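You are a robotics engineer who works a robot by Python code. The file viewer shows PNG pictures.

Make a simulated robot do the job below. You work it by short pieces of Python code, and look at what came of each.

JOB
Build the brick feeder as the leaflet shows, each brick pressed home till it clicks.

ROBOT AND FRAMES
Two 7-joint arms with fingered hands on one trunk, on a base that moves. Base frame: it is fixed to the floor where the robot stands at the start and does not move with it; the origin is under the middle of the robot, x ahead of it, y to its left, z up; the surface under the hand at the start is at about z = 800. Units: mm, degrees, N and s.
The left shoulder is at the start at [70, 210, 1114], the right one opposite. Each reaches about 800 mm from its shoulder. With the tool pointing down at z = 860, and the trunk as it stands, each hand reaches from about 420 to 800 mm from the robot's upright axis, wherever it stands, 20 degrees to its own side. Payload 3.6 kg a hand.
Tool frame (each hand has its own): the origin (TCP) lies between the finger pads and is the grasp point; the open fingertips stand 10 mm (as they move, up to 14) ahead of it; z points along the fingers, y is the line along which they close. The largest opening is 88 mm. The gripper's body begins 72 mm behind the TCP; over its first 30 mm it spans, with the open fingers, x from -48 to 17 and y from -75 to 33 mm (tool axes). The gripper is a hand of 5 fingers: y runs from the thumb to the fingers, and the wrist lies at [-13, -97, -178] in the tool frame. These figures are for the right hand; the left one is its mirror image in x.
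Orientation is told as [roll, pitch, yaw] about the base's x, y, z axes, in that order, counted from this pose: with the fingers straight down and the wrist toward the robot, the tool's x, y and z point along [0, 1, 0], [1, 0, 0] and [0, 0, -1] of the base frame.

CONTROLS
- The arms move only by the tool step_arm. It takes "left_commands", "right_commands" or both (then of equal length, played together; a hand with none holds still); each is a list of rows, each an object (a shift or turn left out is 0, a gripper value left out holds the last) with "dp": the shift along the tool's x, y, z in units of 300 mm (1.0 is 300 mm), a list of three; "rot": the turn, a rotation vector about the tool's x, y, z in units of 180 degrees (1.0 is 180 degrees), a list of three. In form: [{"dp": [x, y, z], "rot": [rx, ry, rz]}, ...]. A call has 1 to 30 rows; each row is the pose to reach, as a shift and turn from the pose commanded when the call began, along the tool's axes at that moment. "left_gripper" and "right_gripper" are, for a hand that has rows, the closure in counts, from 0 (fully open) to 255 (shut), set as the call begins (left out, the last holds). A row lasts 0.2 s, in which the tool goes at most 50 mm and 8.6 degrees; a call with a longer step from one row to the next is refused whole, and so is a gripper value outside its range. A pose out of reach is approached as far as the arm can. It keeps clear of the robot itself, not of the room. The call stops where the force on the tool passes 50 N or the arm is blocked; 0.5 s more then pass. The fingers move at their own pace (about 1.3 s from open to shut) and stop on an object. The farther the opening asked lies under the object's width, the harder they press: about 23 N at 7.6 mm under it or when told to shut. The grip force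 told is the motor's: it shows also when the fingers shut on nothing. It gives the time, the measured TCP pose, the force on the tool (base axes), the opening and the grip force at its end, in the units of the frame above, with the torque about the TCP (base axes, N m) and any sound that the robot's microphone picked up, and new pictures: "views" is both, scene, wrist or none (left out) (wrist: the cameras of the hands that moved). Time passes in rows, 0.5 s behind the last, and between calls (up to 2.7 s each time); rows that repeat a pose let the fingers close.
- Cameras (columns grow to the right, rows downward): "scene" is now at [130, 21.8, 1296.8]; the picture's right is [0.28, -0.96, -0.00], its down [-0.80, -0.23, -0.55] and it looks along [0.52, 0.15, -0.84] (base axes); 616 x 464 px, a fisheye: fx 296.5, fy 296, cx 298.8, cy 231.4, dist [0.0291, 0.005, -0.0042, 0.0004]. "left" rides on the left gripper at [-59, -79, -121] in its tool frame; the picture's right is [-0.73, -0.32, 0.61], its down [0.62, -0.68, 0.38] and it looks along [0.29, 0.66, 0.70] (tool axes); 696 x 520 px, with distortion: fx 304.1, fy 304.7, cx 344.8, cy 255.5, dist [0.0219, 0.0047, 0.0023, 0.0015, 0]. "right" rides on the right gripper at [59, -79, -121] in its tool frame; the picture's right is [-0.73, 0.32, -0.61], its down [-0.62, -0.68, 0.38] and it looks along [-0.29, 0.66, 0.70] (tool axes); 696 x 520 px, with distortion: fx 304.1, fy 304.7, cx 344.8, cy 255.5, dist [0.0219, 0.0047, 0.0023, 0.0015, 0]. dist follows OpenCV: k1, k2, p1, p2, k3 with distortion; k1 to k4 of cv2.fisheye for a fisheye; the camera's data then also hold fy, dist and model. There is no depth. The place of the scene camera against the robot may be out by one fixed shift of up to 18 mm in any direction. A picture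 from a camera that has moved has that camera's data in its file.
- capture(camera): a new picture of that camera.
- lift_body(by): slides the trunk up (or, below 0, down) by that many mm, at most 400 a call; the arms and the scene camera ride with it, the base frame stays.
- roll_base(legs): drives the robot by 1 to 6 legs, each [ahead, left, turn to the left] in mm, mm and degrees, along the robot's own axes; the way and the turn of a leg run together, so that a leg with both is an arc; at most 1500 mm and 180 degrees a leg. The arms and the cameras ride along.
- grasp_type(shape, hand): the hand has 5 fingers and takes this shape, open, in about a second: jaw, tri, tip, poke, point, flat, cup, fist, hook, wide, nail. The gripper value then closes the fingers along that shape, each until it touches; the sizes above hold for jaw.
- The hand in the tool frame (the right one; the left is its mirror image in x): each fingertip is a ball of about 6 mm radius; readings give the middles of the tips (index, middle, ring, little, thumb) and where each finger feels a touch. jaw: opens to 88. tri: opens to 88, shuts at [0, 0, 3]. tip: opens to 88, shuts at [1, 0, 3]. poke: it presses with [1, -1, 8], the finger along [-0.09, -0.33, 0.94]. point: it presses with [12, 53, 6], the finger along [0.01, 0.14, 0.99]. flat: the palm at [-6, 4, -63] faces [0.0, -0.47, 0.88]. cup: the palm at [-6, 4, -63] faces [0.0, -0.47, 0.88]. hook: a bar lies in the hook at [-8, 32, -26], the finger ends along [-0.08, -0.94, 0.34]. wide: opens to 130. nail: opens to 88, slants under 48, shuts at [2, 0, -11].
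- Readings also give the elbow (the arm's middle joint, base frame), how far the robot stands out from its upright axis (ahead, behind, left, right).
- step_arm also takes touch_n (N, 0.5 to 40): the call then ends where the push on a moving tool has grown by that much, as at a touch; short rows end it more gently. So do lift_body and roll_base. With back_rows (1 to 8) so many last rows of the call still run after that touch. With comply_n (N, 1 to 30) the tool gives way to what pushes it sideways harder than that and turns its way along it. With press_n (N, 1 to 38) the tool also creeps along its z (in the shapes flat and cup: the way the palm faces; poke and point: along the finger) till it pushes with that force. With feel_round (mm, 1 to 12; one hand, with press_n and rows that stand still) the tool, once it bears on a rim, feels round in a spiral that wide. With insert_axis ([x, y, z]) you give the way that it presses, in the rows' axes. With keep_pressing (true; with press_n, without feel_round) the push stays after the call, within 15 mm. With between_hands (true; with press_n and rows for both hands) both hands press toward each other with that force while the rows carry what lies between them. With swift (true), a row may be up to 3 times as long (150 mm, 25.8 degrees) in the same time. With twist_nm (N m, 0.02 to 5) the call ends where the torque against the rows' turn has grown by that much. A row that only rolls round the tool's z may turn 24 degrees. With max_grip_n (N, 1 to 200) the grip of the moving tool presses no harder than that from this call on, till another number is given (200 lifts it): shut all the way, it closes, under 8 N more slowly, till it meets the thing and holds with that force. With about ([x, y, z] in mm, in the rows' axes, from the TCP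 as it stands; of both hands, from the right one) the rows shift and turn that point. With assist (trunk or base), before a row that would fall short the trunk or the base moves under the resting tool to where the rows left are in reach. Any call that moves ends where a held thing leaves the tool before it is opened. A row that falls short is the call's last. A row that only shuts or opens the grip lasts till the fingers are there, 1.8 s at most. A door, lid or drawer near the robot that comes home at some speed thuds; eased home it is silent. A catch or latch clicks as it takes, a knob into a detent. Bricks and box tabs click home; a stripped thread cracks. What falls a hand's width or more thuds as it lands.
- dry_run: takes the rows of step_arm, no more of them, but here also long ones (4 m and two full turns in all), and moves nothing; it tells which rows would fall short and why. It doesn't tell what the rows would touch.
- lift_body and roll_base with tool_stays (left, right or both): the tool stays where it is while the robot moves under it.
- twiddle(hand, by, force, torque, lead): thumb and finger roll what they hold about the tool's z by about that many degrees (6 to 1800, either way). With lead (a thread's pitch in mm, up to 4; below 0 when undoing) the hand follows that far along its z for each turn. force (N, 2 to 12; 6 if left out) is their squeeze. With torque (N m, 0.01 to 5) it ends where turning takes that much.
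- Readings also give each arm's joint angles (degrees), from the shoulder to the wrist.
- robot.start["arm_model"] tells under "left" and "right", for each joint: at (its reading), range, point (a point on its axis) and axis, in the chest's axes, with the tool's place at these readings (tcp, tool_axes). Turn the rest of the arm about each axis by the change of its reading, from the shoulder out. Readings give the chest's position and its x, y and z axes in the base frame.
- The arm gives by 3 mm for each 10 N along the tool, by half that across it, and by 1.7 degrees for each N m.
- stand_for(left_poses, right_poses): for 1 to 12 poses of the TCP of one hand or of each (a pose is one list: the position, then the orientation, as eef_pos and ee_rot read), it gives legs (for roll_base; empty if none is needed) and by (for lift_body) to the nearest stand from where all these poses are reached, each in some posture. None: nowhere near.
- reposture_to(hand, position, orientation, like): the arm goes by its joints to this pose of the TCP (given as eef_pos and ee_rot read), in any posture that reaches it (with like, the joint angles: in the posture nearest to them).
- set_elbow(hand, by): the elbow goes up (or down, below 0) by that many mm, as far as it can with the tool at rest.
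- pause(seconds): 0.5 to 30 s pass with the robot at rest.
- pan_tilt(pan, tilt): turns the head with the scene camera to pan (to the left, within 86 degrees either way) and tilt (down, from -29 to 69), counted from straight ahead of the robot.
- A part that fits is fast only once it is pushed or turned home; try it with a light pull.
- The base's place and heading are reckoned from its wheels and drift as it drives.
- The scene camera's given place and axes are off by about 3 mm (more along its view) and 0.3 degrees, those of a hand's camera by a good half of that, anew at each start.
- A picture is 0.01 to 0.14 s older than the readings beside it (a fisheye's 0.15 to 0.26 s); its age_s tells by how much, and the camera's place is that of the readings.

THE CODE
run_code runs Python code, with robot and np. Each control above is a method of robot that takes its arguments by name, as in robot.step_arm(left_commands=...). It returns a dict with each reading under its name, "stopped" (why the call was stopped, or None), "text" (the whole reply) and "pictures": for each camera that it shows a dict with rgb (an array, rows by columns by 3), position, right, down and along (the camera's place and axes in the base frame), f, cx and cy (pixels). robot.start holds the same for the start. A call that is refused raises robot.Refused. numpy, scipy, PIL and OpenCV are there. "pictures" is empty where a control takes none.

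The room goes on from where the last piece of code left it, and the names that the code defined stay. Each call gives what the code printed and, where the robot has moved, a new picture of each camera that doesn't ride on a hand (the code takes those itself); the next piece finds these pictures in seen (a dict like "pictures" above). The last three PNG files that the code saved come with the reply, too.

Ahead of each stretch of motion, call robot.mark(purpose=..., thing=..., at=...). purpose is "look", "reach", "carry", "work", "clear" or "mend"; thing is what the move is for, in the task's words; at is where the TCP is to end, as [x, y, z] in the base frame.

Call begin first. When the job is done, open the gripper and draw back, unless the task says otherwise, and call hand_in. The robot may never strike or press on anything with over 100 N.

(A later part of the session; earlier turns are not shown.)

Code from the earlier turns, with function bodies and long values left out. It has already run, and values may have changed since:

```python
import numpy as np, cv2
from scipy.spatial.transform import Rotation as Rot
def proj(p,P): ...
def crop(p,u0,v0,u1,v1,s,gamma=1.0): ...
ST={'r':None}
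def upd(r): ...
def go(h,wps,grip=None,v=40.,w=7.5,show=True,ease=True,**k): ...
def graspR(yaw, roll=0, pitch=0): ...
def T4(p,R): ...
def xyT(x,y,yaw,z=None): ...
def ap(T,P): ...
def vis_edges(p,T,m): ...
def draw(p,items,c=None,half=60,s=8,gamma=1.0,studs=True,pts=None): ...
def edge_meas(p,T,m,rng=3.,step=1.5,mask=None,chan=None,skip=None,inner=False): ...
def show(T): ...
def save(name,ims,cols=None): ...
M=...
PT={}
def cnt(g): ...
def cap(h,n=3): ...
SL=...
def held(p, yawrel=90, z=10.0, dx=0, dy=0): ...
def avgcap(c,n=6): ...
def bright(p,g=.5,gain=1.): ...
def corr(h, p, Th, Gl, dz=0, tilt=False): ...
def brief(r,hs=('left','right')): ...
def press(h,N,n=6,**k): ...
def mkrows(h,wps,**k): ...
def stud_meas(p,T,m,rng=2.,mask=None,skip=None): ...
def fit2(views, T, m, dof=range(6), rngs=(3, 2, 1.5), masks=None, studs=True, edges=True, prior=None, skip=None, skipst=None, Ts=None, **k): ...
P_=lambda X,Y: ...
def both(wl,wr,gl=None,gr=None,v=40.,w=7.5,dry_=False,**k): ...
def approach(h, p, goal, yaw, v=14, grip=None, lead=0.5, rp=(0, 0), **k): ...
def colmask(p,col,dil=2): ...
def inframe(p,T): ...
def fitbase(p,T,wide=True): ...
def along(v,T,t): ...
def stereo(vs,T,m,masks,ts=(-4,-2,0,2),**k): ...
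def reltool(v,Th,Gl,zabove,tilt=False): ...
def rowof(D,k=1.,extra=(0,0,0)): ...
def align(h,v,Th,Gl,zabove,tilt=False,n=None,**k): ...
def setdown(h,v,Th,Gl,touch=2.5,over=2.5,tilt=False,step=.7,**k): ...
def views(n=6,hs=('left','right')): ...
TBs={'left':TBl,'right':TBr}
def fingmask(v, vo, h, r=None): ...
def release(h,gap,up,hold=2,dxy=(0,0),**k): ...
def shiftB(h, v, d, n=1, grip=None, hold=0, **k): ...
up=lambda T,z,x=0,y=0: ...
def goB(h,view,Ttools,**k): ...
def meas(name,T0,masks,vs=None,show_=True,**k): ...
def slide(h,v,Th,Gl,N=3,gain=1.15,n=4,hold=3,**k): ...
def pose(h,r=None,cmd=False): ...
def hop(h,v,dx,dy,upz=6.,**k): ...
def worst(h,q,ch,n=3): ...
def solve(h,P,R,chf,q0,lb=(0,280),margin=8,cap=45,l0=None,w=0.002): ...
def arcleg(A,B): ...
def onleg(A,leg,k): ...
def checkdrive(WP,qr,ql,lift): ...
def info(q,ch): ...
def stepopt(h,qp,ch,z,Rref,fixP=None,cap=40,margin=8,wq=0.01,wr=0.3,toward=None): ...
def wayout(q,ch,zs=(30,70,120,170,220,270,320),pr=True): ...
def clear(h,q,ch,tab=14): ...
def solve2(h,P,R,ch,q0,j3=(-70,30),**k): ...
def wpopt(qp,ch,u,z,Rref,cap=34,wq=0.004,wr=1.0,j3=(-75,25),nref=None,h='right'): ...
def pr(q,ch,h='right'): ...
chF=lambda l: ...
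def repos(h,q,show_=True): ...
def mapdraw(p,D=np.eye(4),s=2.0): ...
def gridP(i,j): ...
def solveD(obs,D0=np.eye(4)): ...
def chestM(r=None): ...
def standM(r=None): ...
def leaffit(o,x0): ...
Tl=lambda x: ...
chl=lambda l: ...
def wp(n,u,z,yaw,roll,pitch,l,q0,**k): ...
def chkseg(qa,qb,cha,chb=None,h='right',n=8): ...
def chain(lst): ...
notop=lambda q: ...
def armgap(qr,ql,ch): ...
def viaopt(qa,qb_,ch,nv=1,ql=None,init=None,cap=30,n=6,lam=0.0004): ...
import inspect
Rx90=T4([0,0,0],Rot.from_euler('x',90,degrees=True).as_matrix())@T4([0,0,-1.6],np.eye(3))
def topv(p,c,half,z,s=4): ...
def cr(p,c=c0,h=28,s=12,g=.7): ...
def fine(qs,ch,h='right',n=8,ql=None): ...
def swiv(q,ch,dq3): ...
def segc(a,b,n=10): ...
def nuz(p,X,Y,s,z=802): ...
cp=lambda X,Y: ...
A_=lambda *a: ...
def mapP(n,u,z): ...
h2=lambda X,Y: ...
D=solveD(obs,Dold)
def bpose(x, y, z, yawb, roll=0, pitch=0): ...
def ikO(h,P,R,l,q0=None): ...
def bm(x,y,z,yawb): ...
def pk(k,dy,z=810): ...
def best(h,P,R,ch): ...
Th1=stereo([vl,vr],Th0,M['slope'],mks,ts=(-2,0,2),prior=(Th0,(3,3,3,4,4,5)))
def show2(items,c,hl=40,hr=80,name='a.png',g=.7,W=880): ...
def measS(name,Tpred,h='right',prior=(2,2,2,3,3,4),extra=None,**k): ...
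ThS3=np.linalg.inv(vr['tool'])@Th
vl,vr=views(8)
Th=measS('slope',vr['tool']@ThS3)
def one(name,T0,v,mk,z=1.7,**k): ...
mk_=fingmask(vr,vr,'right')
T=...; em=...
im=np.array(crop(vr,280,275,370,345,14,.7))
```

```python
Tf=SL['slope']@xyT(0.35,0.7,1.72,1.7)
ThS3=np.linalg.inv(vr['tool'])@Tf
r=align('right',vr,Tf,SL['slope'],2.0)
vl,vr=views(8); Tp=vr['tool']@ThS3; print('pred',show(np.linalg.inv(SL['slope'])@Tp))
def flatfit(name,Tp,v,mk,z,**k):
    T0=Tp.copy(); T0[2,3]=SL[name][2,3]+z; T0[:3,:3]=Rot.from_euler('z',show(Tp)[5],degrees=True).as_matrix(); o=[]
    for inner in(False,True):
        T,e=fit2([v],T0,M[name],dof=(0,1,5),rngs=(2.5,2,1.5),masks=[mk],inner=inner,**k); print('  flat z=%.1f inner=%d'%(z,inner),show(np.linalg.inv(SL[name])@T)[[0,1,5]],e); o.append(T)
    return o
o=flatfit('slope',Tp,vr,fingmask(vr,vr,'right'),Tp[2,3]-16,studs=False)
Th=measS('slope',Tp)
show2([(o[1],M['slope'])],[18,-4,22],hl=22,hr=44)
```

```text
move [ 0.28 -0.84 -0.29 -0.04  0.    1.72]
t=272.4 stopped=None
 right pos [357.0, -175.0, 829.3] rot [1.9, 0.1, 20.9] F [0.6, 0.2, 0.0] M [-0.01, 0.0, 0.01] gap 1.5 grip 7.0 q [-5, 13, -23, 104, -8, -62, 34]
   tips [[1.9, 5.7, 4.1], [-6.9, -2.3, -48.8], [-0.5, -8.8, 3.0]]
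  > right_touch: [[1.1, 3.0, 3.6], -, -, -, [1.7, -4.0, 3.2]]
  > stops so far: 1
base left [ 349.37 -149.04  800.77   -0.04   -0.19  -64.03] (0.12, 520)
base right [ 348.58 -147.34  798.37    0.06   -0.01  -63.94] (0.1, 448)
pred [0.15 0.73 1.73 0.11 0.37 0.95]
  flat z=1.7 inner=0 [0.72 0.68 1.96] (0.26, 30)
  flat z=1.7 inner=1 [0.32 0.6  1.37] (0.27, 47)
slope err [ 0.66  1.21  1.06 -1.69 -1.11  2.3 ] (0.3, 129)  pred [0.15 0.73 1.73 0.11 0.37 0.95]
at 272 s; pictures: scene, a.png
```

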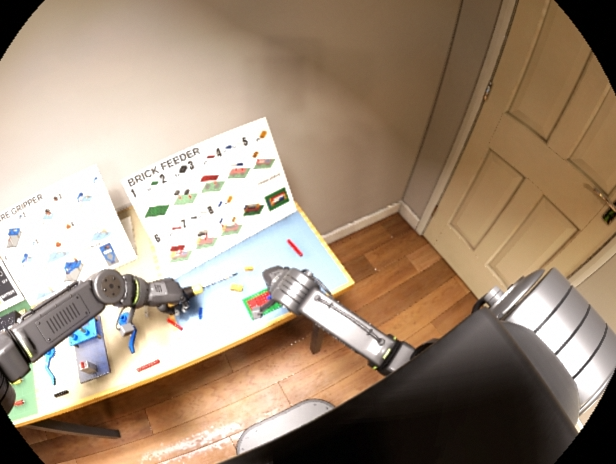

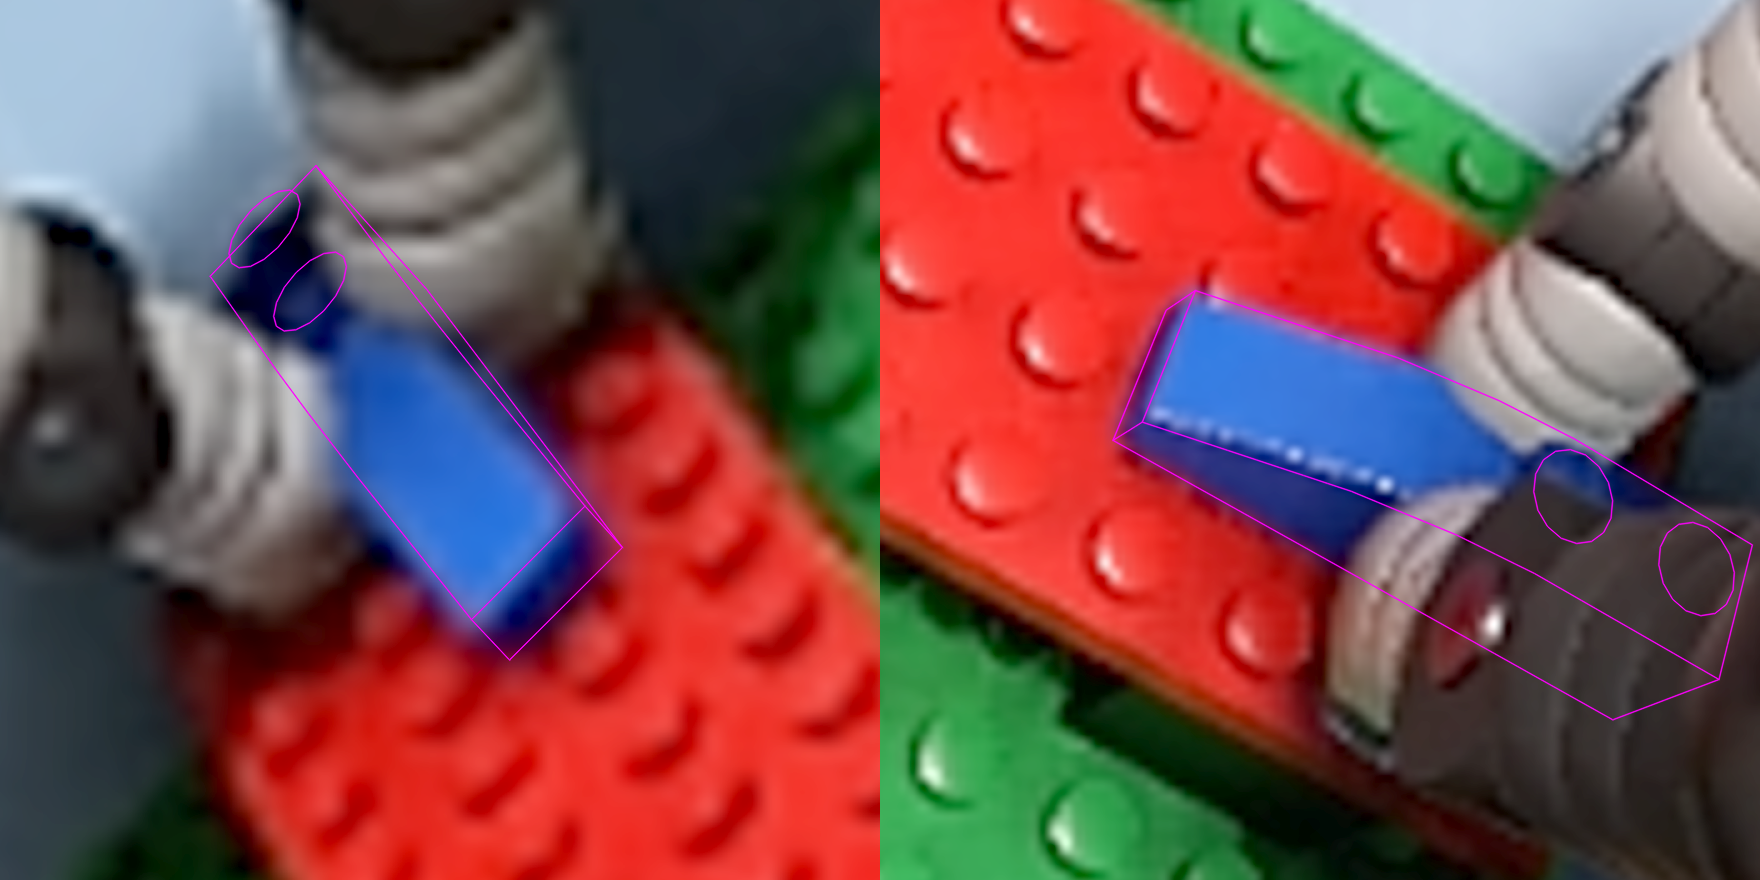

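```python
r=release('right',24,3,hold=2)
vl,vr=views(10)
mk_=fingmask(vr,vr,'right')
o=flatfit('slope',Tp,vr,mk_,1.7); o=flatfit('slope',Tp,vr,mk_,1.0)
Th=measS('slope',o[1])
show2([(Th,M['slope'])],[22,-4,22],hl=22,hr=44)
```

```text
t=274.3 stopped=None
 right pos [357.0, -174.5, 831.1] rot [1.9, 0.1, 20.8] F [0.1, -0.1, 0.4] M [0.0, 0.0, -0.02] gap 25.7 grip 0.1 q [-5, 13, -23, 105, -8, -63, 34]
   tips [[-0.1, 18.1, 2.4], [-6.9, -4.4, -40.3], [-1.0, -17.9, 1.7]]
  > stops so far: 1
base left [ 349.96 -149.09  800.68   -0.04   -0.19  -63.99] (0.12, 511)
base right [ 349.41 -146.45  798.99    0.     -0.    -63.93] (0.1, 430)
  flat z=1.7 inner=0 [0.29 0.5  1.33] (0.27, 69)
  flat z=1.7 inner=1 [0.11 0.6  1.25] (0.37, 92)
  flat z=1.0 inner=0 [0.6  0.92 1.46] (0.28, 68)
  flat z=1.0 inner=1 [0.46 1.05 1.51] (0.38, 93)
slope err [ 0.34  0.47  1.33 -4.44 -0.41  0.56] (0.25, 191)  pred [0.46 1.05 1.   0.   0.   1.51]
at 274 s; pictures: scene, a.png
```

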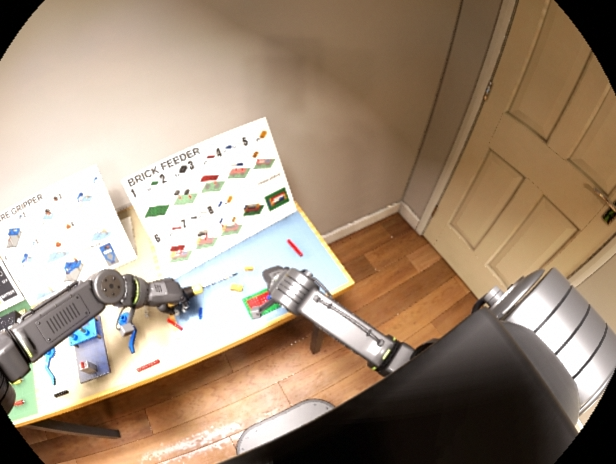

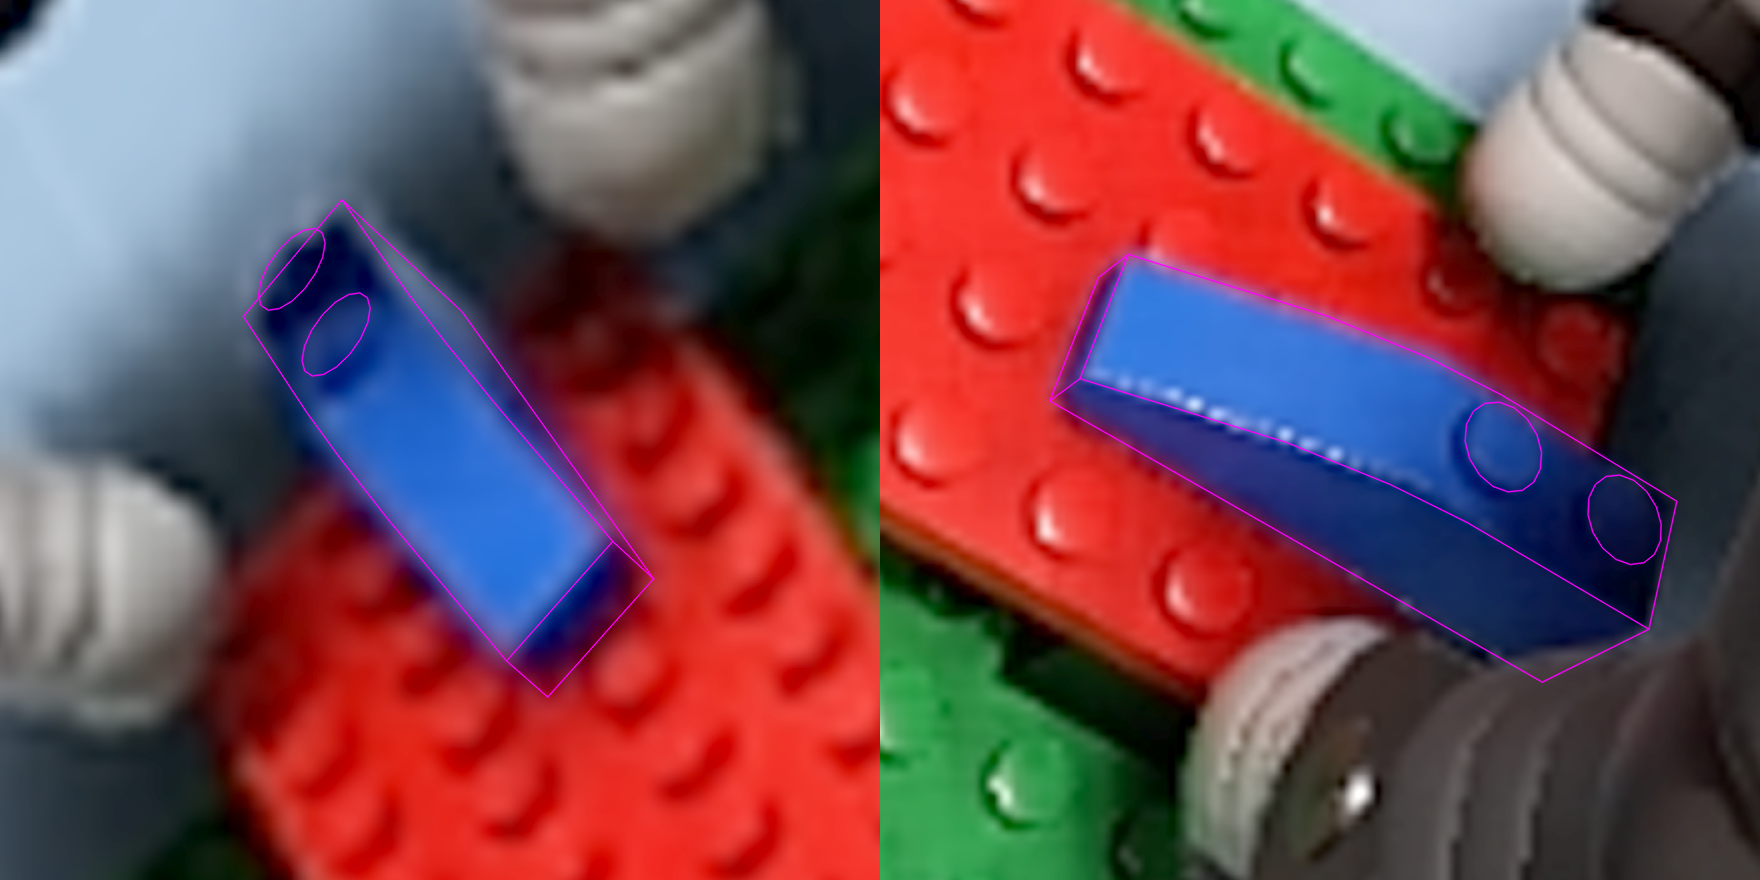

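```python
def toolB(x,y,z,yawb,roll=0,pitch=0):
    return T4([x,y,z],graspR(yawb,roll,pitch))
print(show(vr['tool']))
cur=vr['tool']; tgt=toolB(24.3-0.5+0.7,-4+0.8+0.8,39.5,90)
robot.mark(purpose='work',thing='press the blue slope home',at=[float(x) for x in ap(TBs['right'],tgt[:3,3]-[0,0,5])])
mid=up(cur,8)
r=goB('right',vr,[mid,tgt],v=6,show=False)
r=upd(robot.step_arm(right_commands=[{'dp':[0,0,0]}],right_gripper=255,max_grip_n=12)); brief(r,('right',))
vl,vr=views(8); tp=np.array(r['right_fingertips']); print(show(vr['tool']),[ap(vr['tool'],tp[i]).round(1) for i in(0,4)])
def ballpts(v,h='right'):
    tp=np.array(ST['r'][h+'_fingertips']); return [ap(v['tool'],tp[i]) for i in(0,4)]
def circ(im,v,c,half,s,Ps,rad=5.5):
    im=np.ascontiguousarray(np.array(im))
    for P in Ps:
        uv=proj(v,P).ravel(); rr=np.linalg.norm(proj(v,P+v['right']*rad).ravel()-uv)
        x=(uv-[int(c[0]-half),int(c[1]-half)]+.5)*s; cv2.circle(im,(int(x[0]),int(x[1])),int(rr*s),(0,255,255),1,cv2.LINE_AA)
    return im
def show3(items,c,hl=22,hr=44,name='a.png',g=.7,W=880,h='right'):
    c=np.array(c,float); Ps=ballpts(vr if h=='right' else vl,h); o=[]
    for v,hh in((vl,hl),(vr,hr)):
        cc=proj(v,c).ravel(); s=W//(2*hh); o.append(circ(draw(v,items,c=cc,half=hh,s=s,gamma=g),v,cc,hh,s,Ps))
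    save(name,o)
show3([(Th,M['slope'])],[22,-4,28])
```

```text
[  27.45   -3.89   31.65 -179.9    -1.79  174.74]
t=277.4 stopped=None
 right pos [357.7, -171.1, 838.9] rot [0.0, 0.1, 25.7] F [-0.5, -1.1, 0.3] M [0.03, -0.01, 0.01] gap 0.0 grip 12.0 q [-4, 14, -24, 106, -6, -64, 30]
   tips [[1.0, 3.4, 3.6], [-6.1, -3.0, -41.7], [-0.9, -3.7, 2.2]]
  > right_mean force: [0.05, 0.01, -0.04]
  > stops so far: 1
base left [ 350.06 -149.14  800.67   -0.04   -0.18  -63.95] (0.12, 520)
base right [ 348.57 -147.05  799.07    0.01    0.04  -63.9 ] (0.11, 452)
[ 24.31  -2.33  39.91 179.97   0.15 179.67] [array([23.3,  1.1, 36.3]), array([25.2, -6. , 37.7])]
at 277 s; pictures: scene, a.png
```

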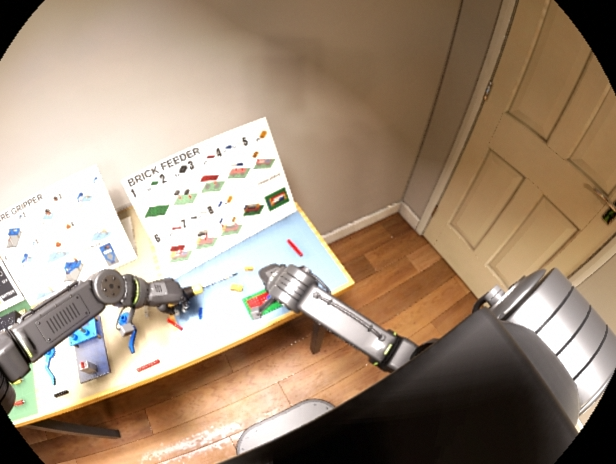

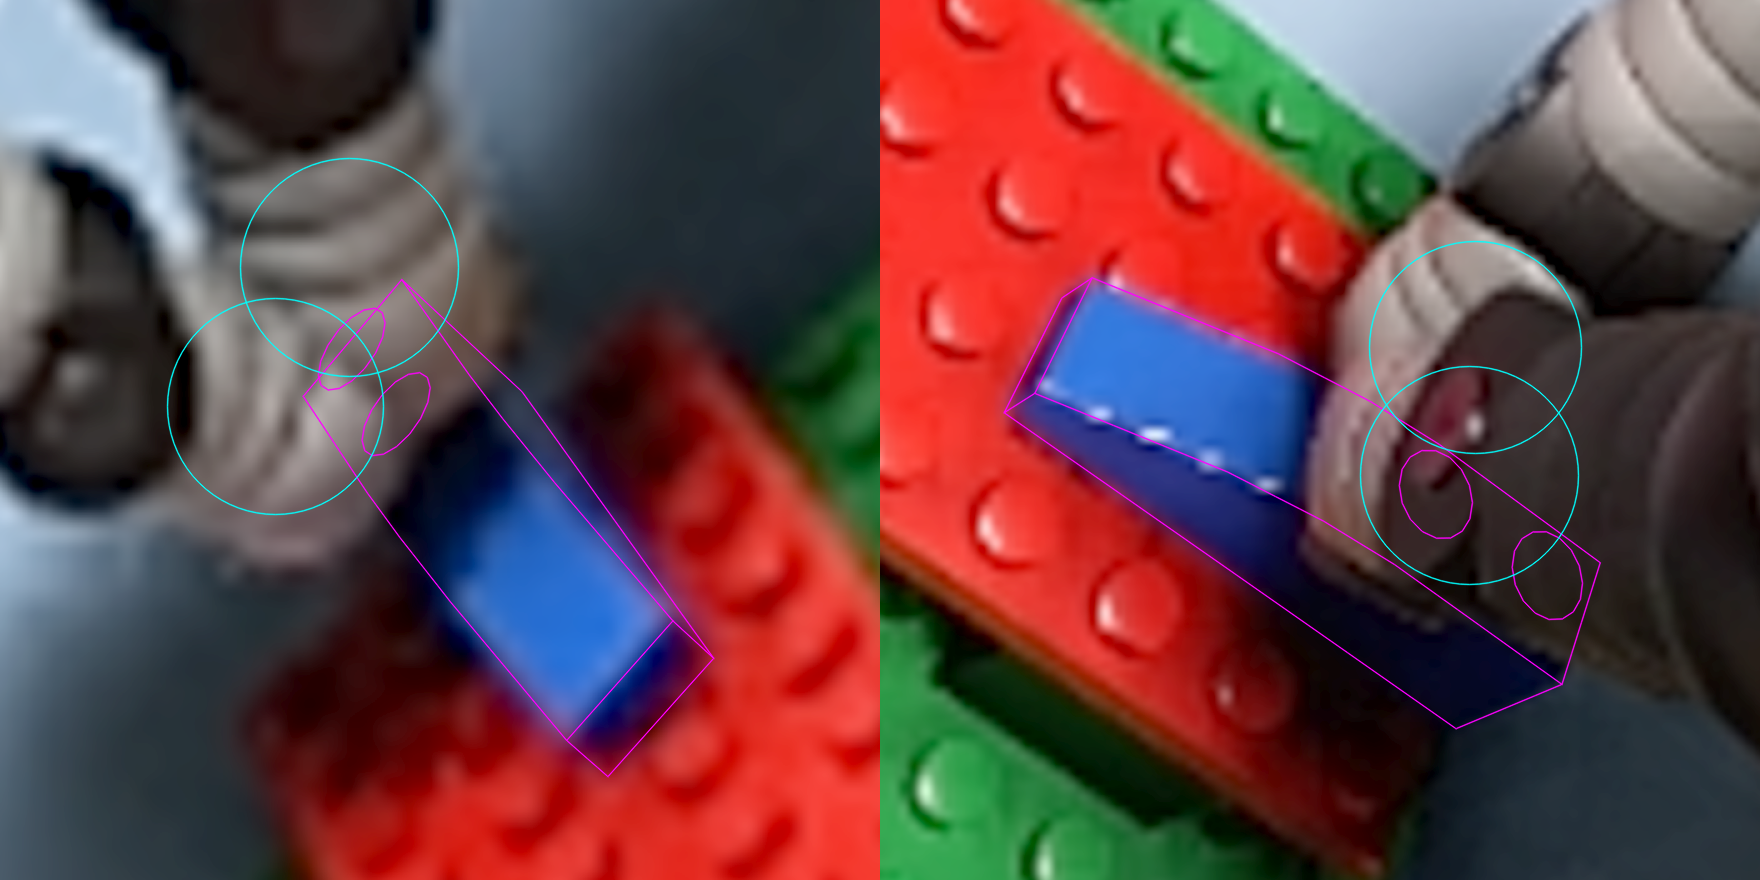

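```python
def pressB(h,v,d,N,n=3,hold=4,**k):
    e=v['tool'][:3,:3].T@np.array([d[0],d[1],0.]); rows=[{'dp':[float(x) for x in e*(i+1)/n/300]} for i in range(n)]; rows+=[rows[-1]]*hold
    r=upd(robot.step_arm(**{h+'_commands':rows},press_n=N,**k)); brief(r,(h,)); return r
r=pressB('right',vr,(-1.0,-1.5),4)
vl,vr=views(8); print(show(vr['tool']))
Th=measS('slope',Th,prior=(1,1,1,6,3,3))
show3([(Th,M['slope'])],[22,-4,24])
```

```text
t=279.5 stopped=None
 right pos [356.2, -170.0, 835.9] rot [0.0, 0.0, 25.7] F [-1.0, 0.3, 4.3] M [0.01, 0.02, -0.02] gap 0.0 grip 11.6 q [-4, 14, -24, 105, -6, -63, 31]
   tips [[2.5, 2.8, 3.8], [-6.8, -2.1, -46.3], [-2.7, -2.3, 1.7]]
  > right_mean force: [-0.29, -0.42, 3.72]
  > stops so far: 1
base left [ 350.63 -148.55  800.71   -0.03   -0.19  -63.92] (0.11, 518)
base right [ 349.67 -146.26  799.24    0.03    0.    -63.92] (0.11, 444)
[ 23.81  -4.34  36.08 179.96   0.13 179.63]
slope err [ 0.31  0.34  1.37 -0.37 -1.51 -0.07] (0.2, 108)  pred [ 0.34  0.47  1.33 -4.44 -0.41  0.56]
at 279 s; pictures: scene, a.png
```

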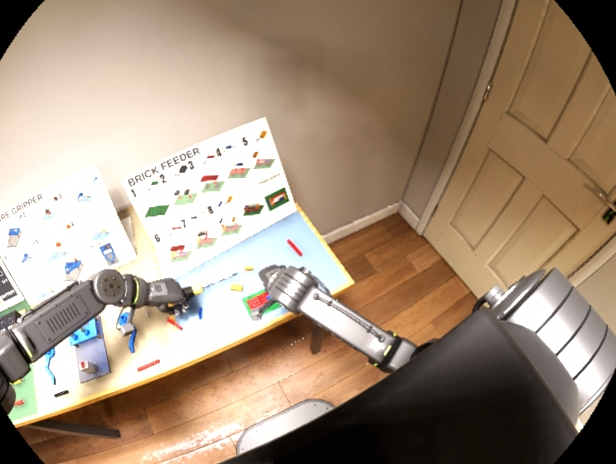

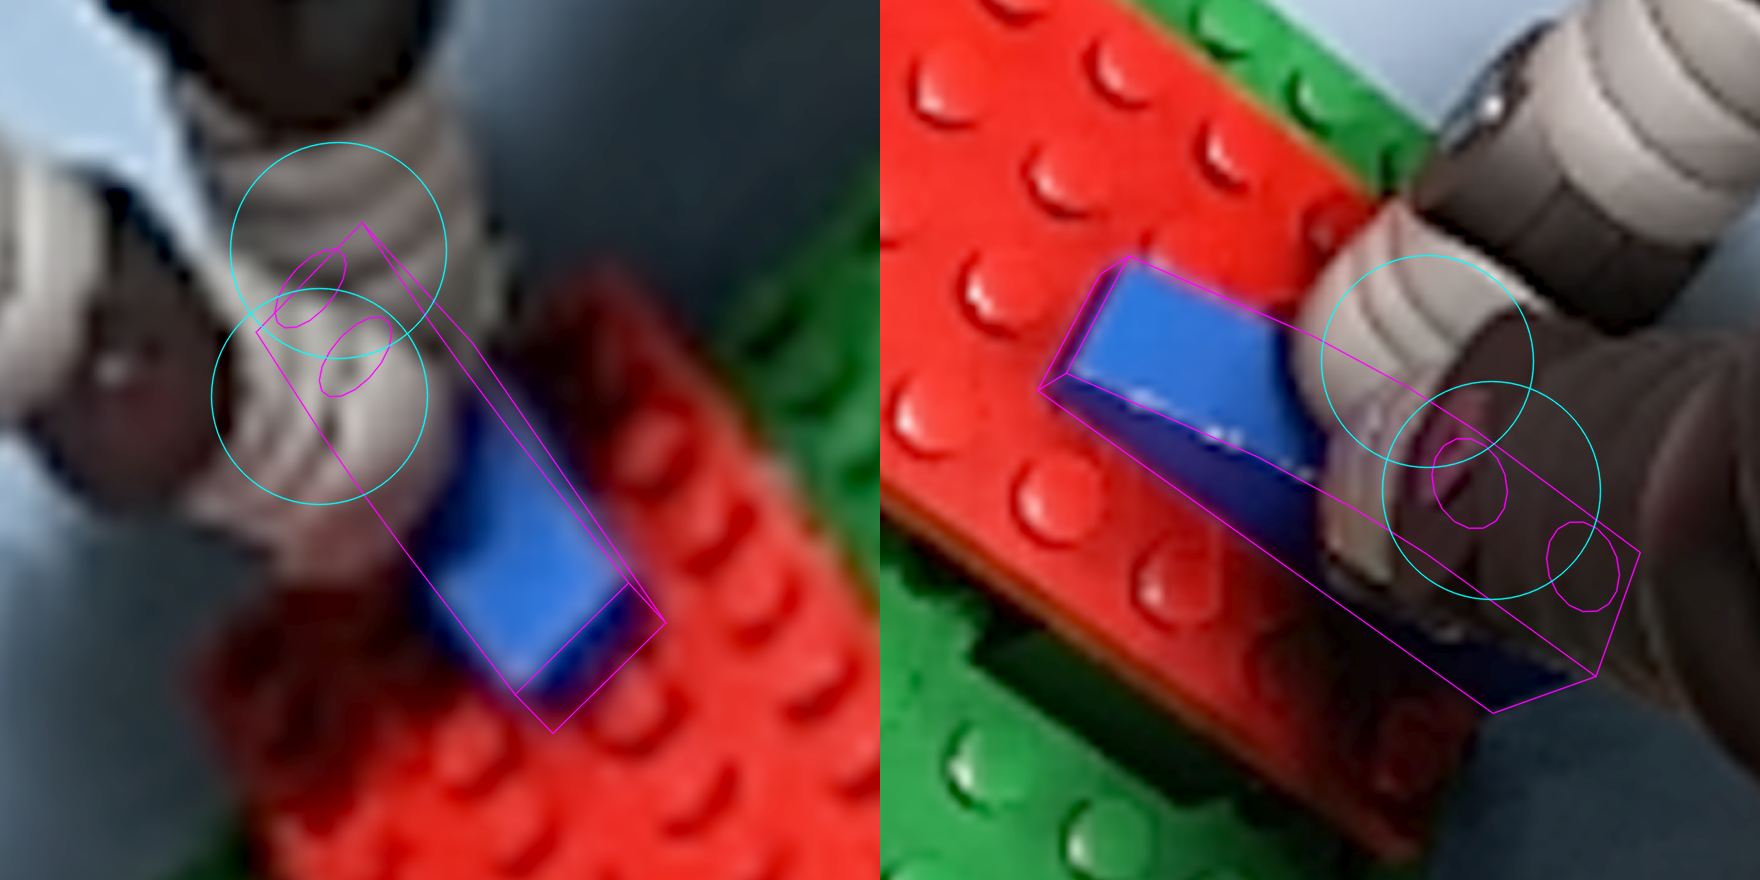

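```python
r=press('right',33,n=12,max_grip_n=6)
vl,vr=views(8); print(show(vr['tool']))
Th=measS('slope',Th,prior=(1,1,1.5,6,3,3))
show3([(SL['slope'],M['slope'])],[22,-4,24])
```

```text
t=282.0 stopped=None
 right pos [354.4, -168.7, 830.6] rot [-0.1, -0.6, 25.5] F [-4.2, 1.1, 32.7] M [-0.18, 0.0, -0.09] gap 0.0 grip 6.1 q [-4, 14, -25, 104, -8, -61, 31]
   tips [[2.1, 1.6, 2.8], [-7.1, -1.6, -49.1], [-6.1, -1.2, 1.5]]
  > right_mean force: [-3.69, 0.67, 25.62]
  > right_touch: [[-2.5, 2.8, 5.5], -, -, -, [-7.4, -2.2, 4.7]]
  > heard: click
  > stops so far: 1
base left [ 352.31 -149.57  801.22   -0.05   -0.24  -63.48] (0.13, 514)
base right [ 350.96 -147.47  799.05    0.04    0.    -63.62] (0.12, 424)
[ 18.64  -5.03  31.17 179.27   0.22 179.25]
slope err [ 0.5   0.2   0.83  1.76 -3.76  0.15] (0.26, 84)  pred [ 0.31  0.34  1.37 -0.37 -1.51 -0.07]
at 282 s; pictures: scene, a.png
```

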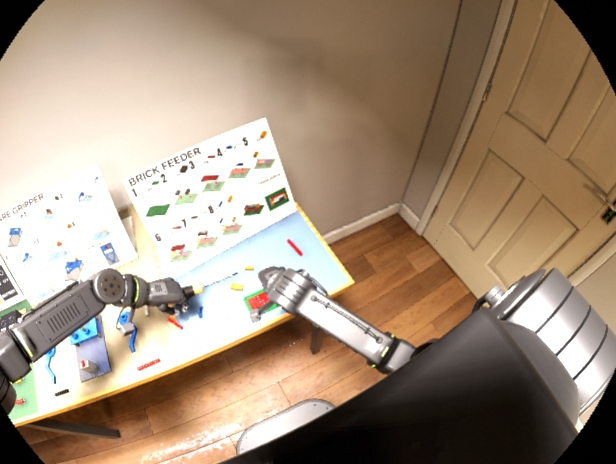

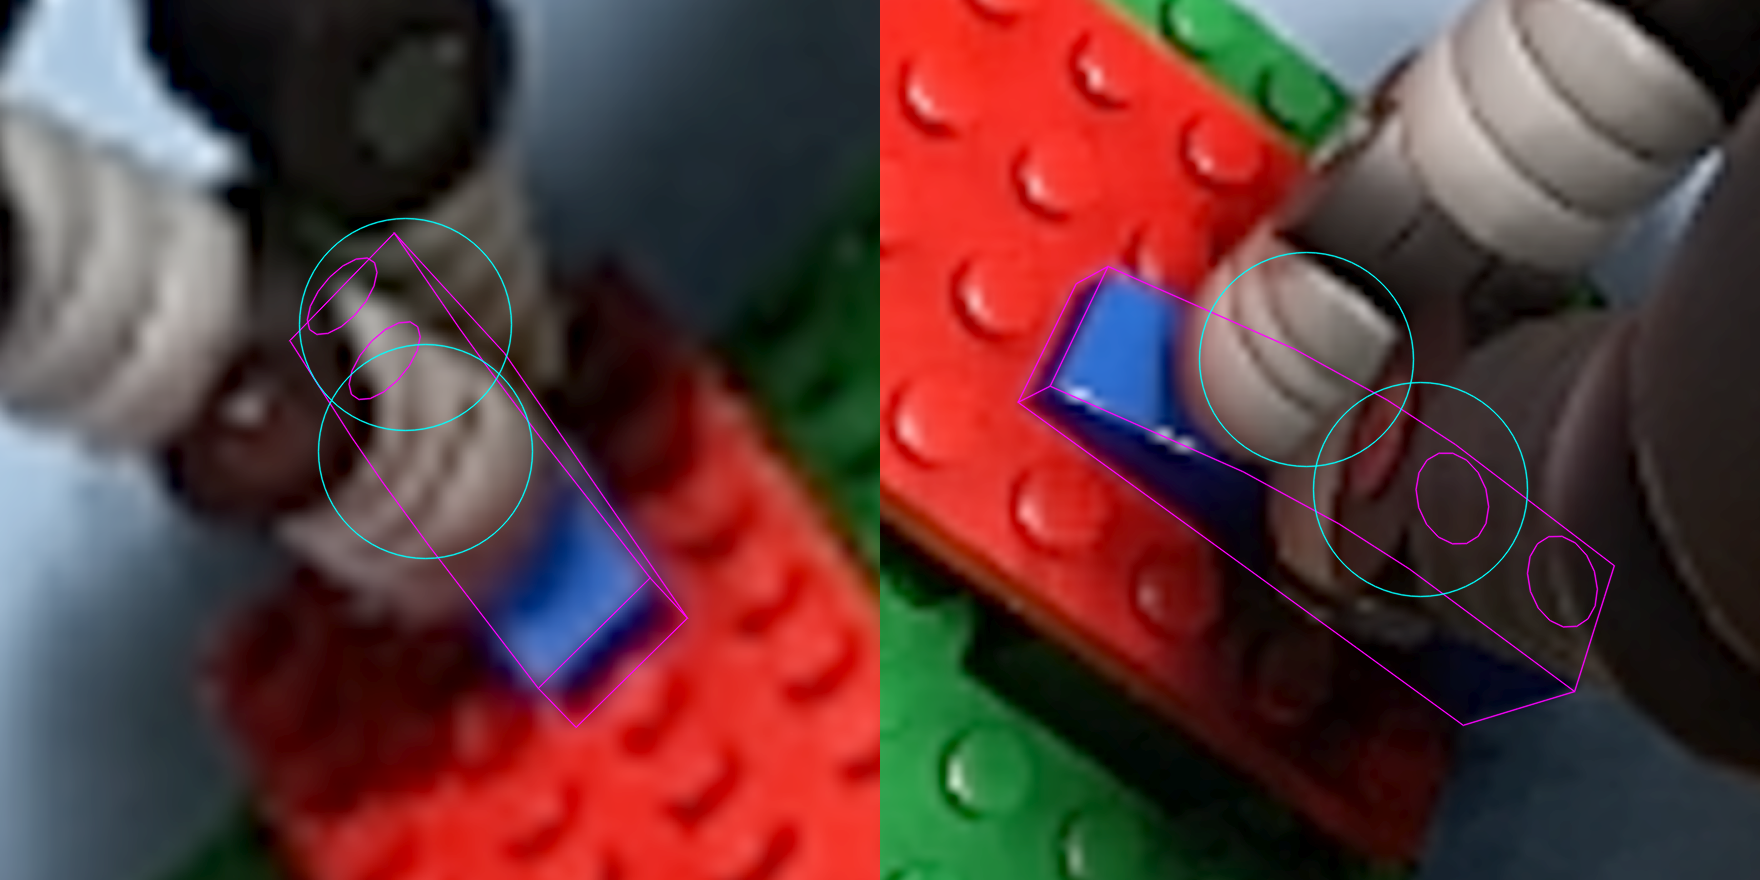

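```python
robot.mark(purpose='clear',thing='blue curved slope 1x4',at=[354.,-168.,862.])
def unload(h,v,upz,d=(0,0),**k):
    F=abs(ST['r'][h+'_wrist_force'][2]); off=.44*F if F>3 else 0; Rt=v['tool'][:3,:3].T
    pts=[(0,0,off*.7),(0,0,off+3),(0,0,off+9)]; n=max(1,int(np.ceil(max(upz-9,np.hypot(*d))/14)))
    pts+=[(d[0]*(i+1)/n,d[1]*(i+1)/n,off+9+(upz-9)*(i+1)/n) for i in range(n)]
    r=upd(robot.step_arm(**{h+'_commands':[{'dp':[float(x) for x in Rt@np.array(p)/300]} for p in pts]},**k)); brief(r,(h,)); return r
r=unload('right',vr,32)
r=upd(robot.grasp_type(shape='nail',hand='right')); brief(r,('right',))
vl,vr=views(10); print(show(vr['tool']))
Th=measS('slope',SL['slope'],prior=(1,1,1.5,6,3,3))
show2([(SL['slope'],M['slope'])],[22,-4,22],hl=22,hr=44)
```

```text
t=283.6 stopped=None
 right pos [356.8, -171.5, 864.9] rot [0.1, -0.1, 25.8] F [-0.1, -0.5, -0.5] M [-0.02, -0.04, 0.03] gap 0.0 grip 6.3 q [-4, 15, -24, 111, -5, -68, 29]
   tips [[1.7, 1.3, 2.7], [-7.1, -3.5, -39.9], [-4.4, -4.8, 2.6]]
  > stops so far: 1
t=284.5 stopped=None
 right pos [356.8, -171.4, 864.6] rot [0.1, 0.0, 25.8] F [-0.2, 0.0, 1.0] M [0.02, 0.02, 0.0] gap 79.1 grip 0.1 q [-4, 15, -24, 111, -5, -68, 29]
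   tips [[-0.1, 44.2, 3.7], [-5.9, -2.2, -38.5], [0.0, -48.1, 2.5]]
  > stops so far: 1
base left [ 350.47 -154.36  800.32   -0.03   -0.25  -58.39] (0.11, 526)
base right [ 351.13 -151.73  797.98    0.05   -0.01  -58.44] (0.11, 449)
[ 19.14  -4.04  64.63 179.94   0.14 174.14]
slope err [ 0.27  0.19  0.11  0.89 -0.56  0.14] (0.16, 192)  pred [0. 0. 0. 0. 0. 0.]
at 286 s; pictures: scene, a.png
```

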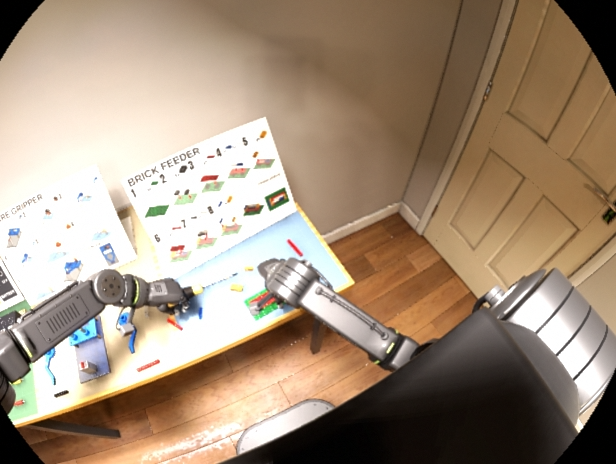

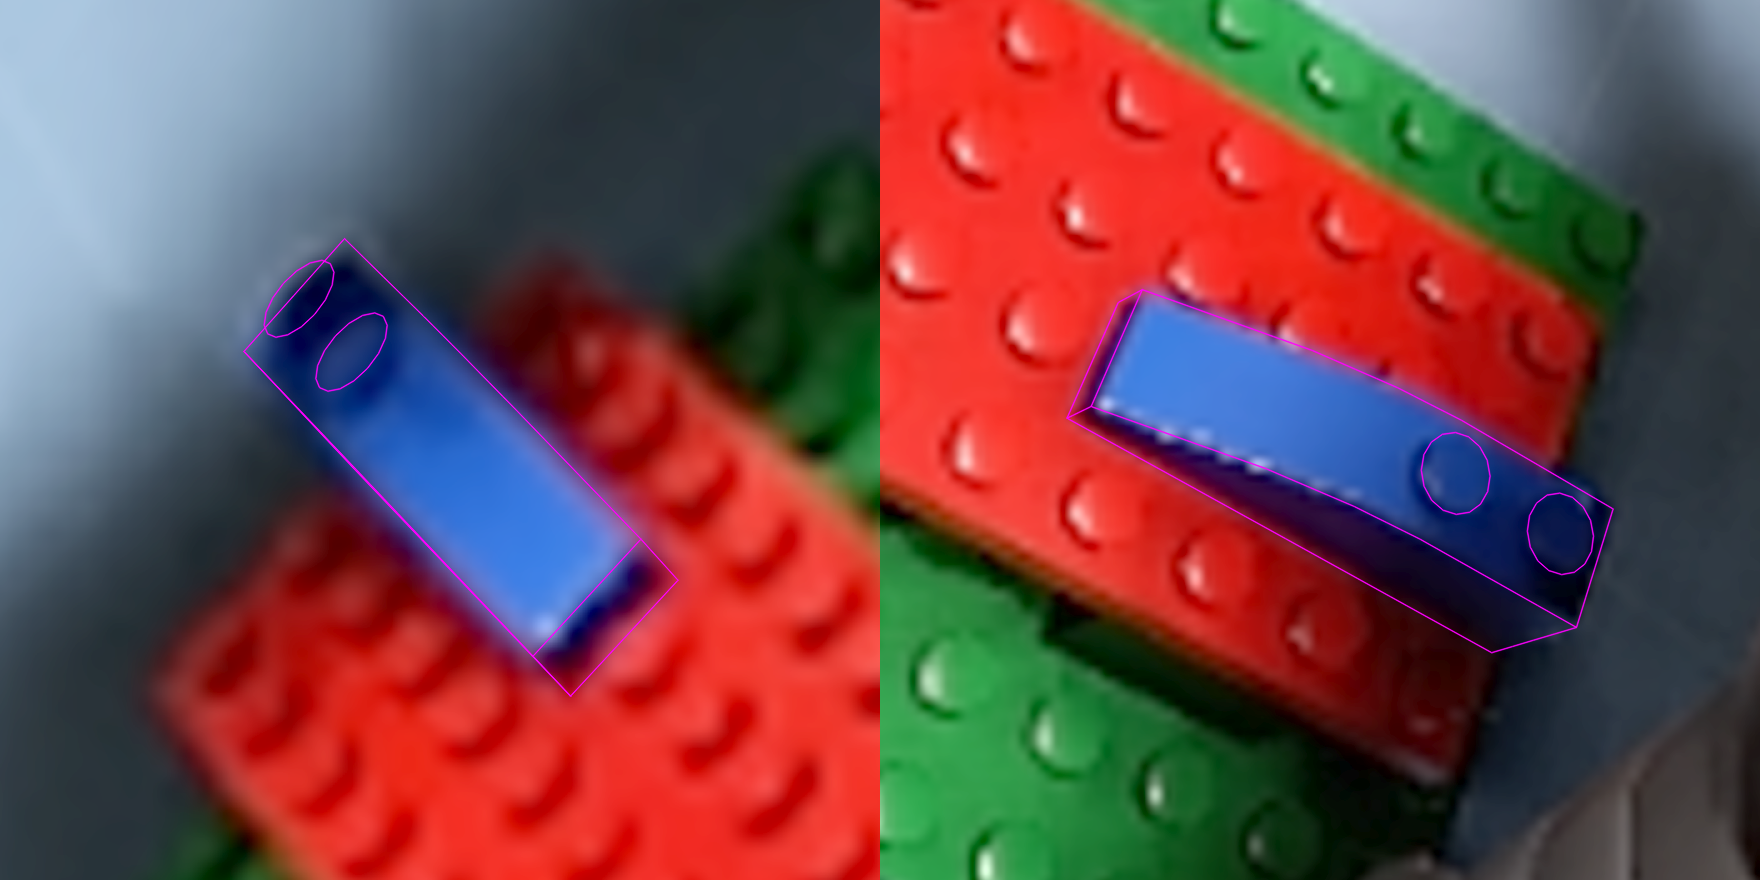

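```python
pa=cap('right',8); pb=cap('left',8)
T0=D@PT['tileS']; T0[2,3]=798.2+3.9
def fitst(p,T0,z=None,**k):
    T0=T0.copy()
    if z is not None: T0[2,3]=z
    T,e=fit2([p],T0@Rx90,M['tile'],dof=(0,1,5),rngs=(4,3,2,1.5),studs=False,inner=False,**k); print(show(T@np.linalg.inv(Rx90)),e); return T@np.linalg.inv(Rx90)
Ta=fitst(pa,T0,TBs['right'][2,3]+3.9); Tb=fitst(pb,T0,TBs['left'][2,3]+3.9)
print(show(np.linalg.inv(TBs['right'])@Ta),show(np.linalg.inv(TBs['left'])@Tb))
save('a.png',[draw(pa,[(Ta@Rx90,M['tile'])],half=40,s=11),draw(pb,[(Tb@Rx90,M['tile'])],half=40,s=11)])
```

```text
[342.09 -34.95 801.88   0.     0.    56.72] (0.24, 39)
[342.46 -34.17 804.22   0.     0.    56.19] (0.32, 55)
[-104.23   53.43    3.88    0.04    0.04  115.16] [-106.55   56.16    4.4     0.22   -0.13  114.59]
at 288 s; pictures: a.png
```

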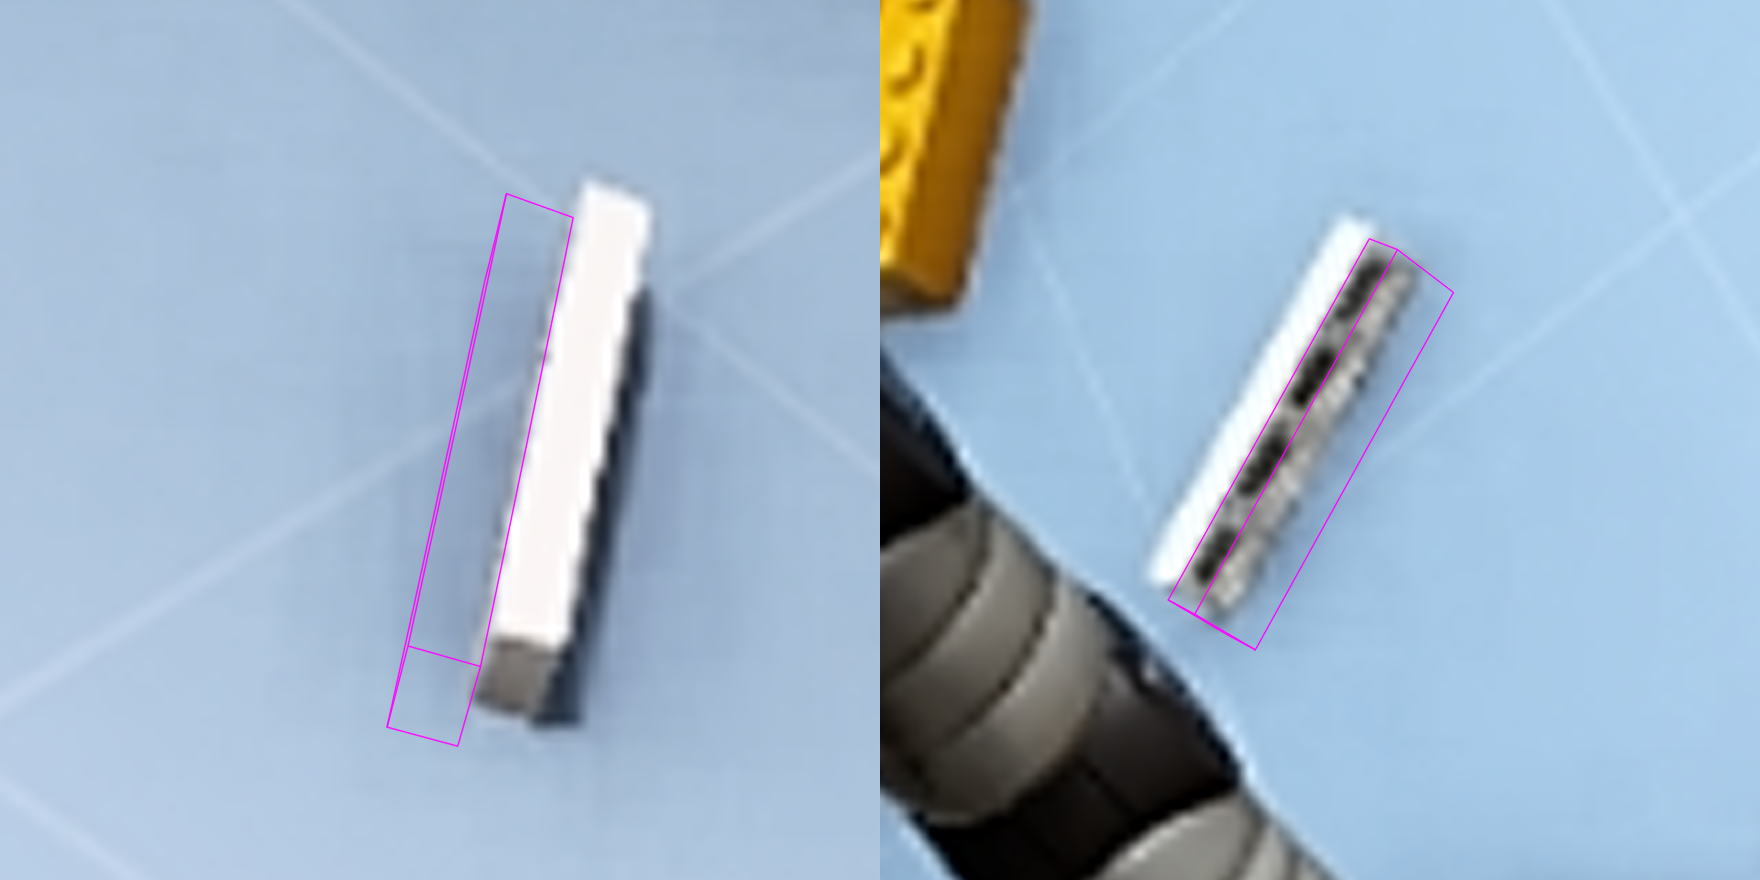

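```python
T0=Ta@xyT(2,-3.7,0,0); Ta=fitst(pa,T0)
yawT=show(Ta)[5]
goal=ap(Ta,[0,-12,0]); goal[2]=806
robot.mark(purpose='mend',thing='tip the white tile onto its underside',at=[float(goal[0]),float(goal[1]),797.])
d=goal-pa['tool'][:3,3]; p0,Ra=pose('right')
r=go('right',[(p0+[d[0]*.75,d[1]*.75,-8],[0,0,yawT-6]),(p0+d+[0,0,14],[0,0,yawT]),(p0+d,[0,0,yawT])],v=26,grip=cnt(12))
pa=cap('right',8); Ta=fitst(pa,Ta,masks=[fingmask(pa,pa,'right')]); print('tool in tile',show(np.linalg.inv(Ta)@pa['tool']))
pb=cap('left',6)
save('a.png',[draw(pa,[(Ta@Rx90,M['tile'])],half=55,s=8),draw(pb,[(Ta@Rx90,M['tile'])],half=55,s=8)])
```

```text
[346.56 -34.41 801.88   0.     0.    56.48] (0.09, 56)
t=290.2 stopped=None
 right pos [354.7, -41.4, 804.6] rot [0.1, -0.2, 56.4] F [0.0, 0.2, 0.5] M [0.0, 0.02, 0.0] gap 13.3 grip 0.1 q [17, 10, -41, 80, 14, -50, 9]
   tips [[2.4, 11.1, -11.4], [-5.9, -2.2, -38.5], [2.3, -12.9, -12.2]]
  > stops so far: 1
[348.74 -33.25 801.88   0.     0.    56.57] (0.25, 45)
tool in tile [ -2.38  -9.1    4.33 179.71   0.1   89.91]
at 290 s; pictures: scene, a.png
```

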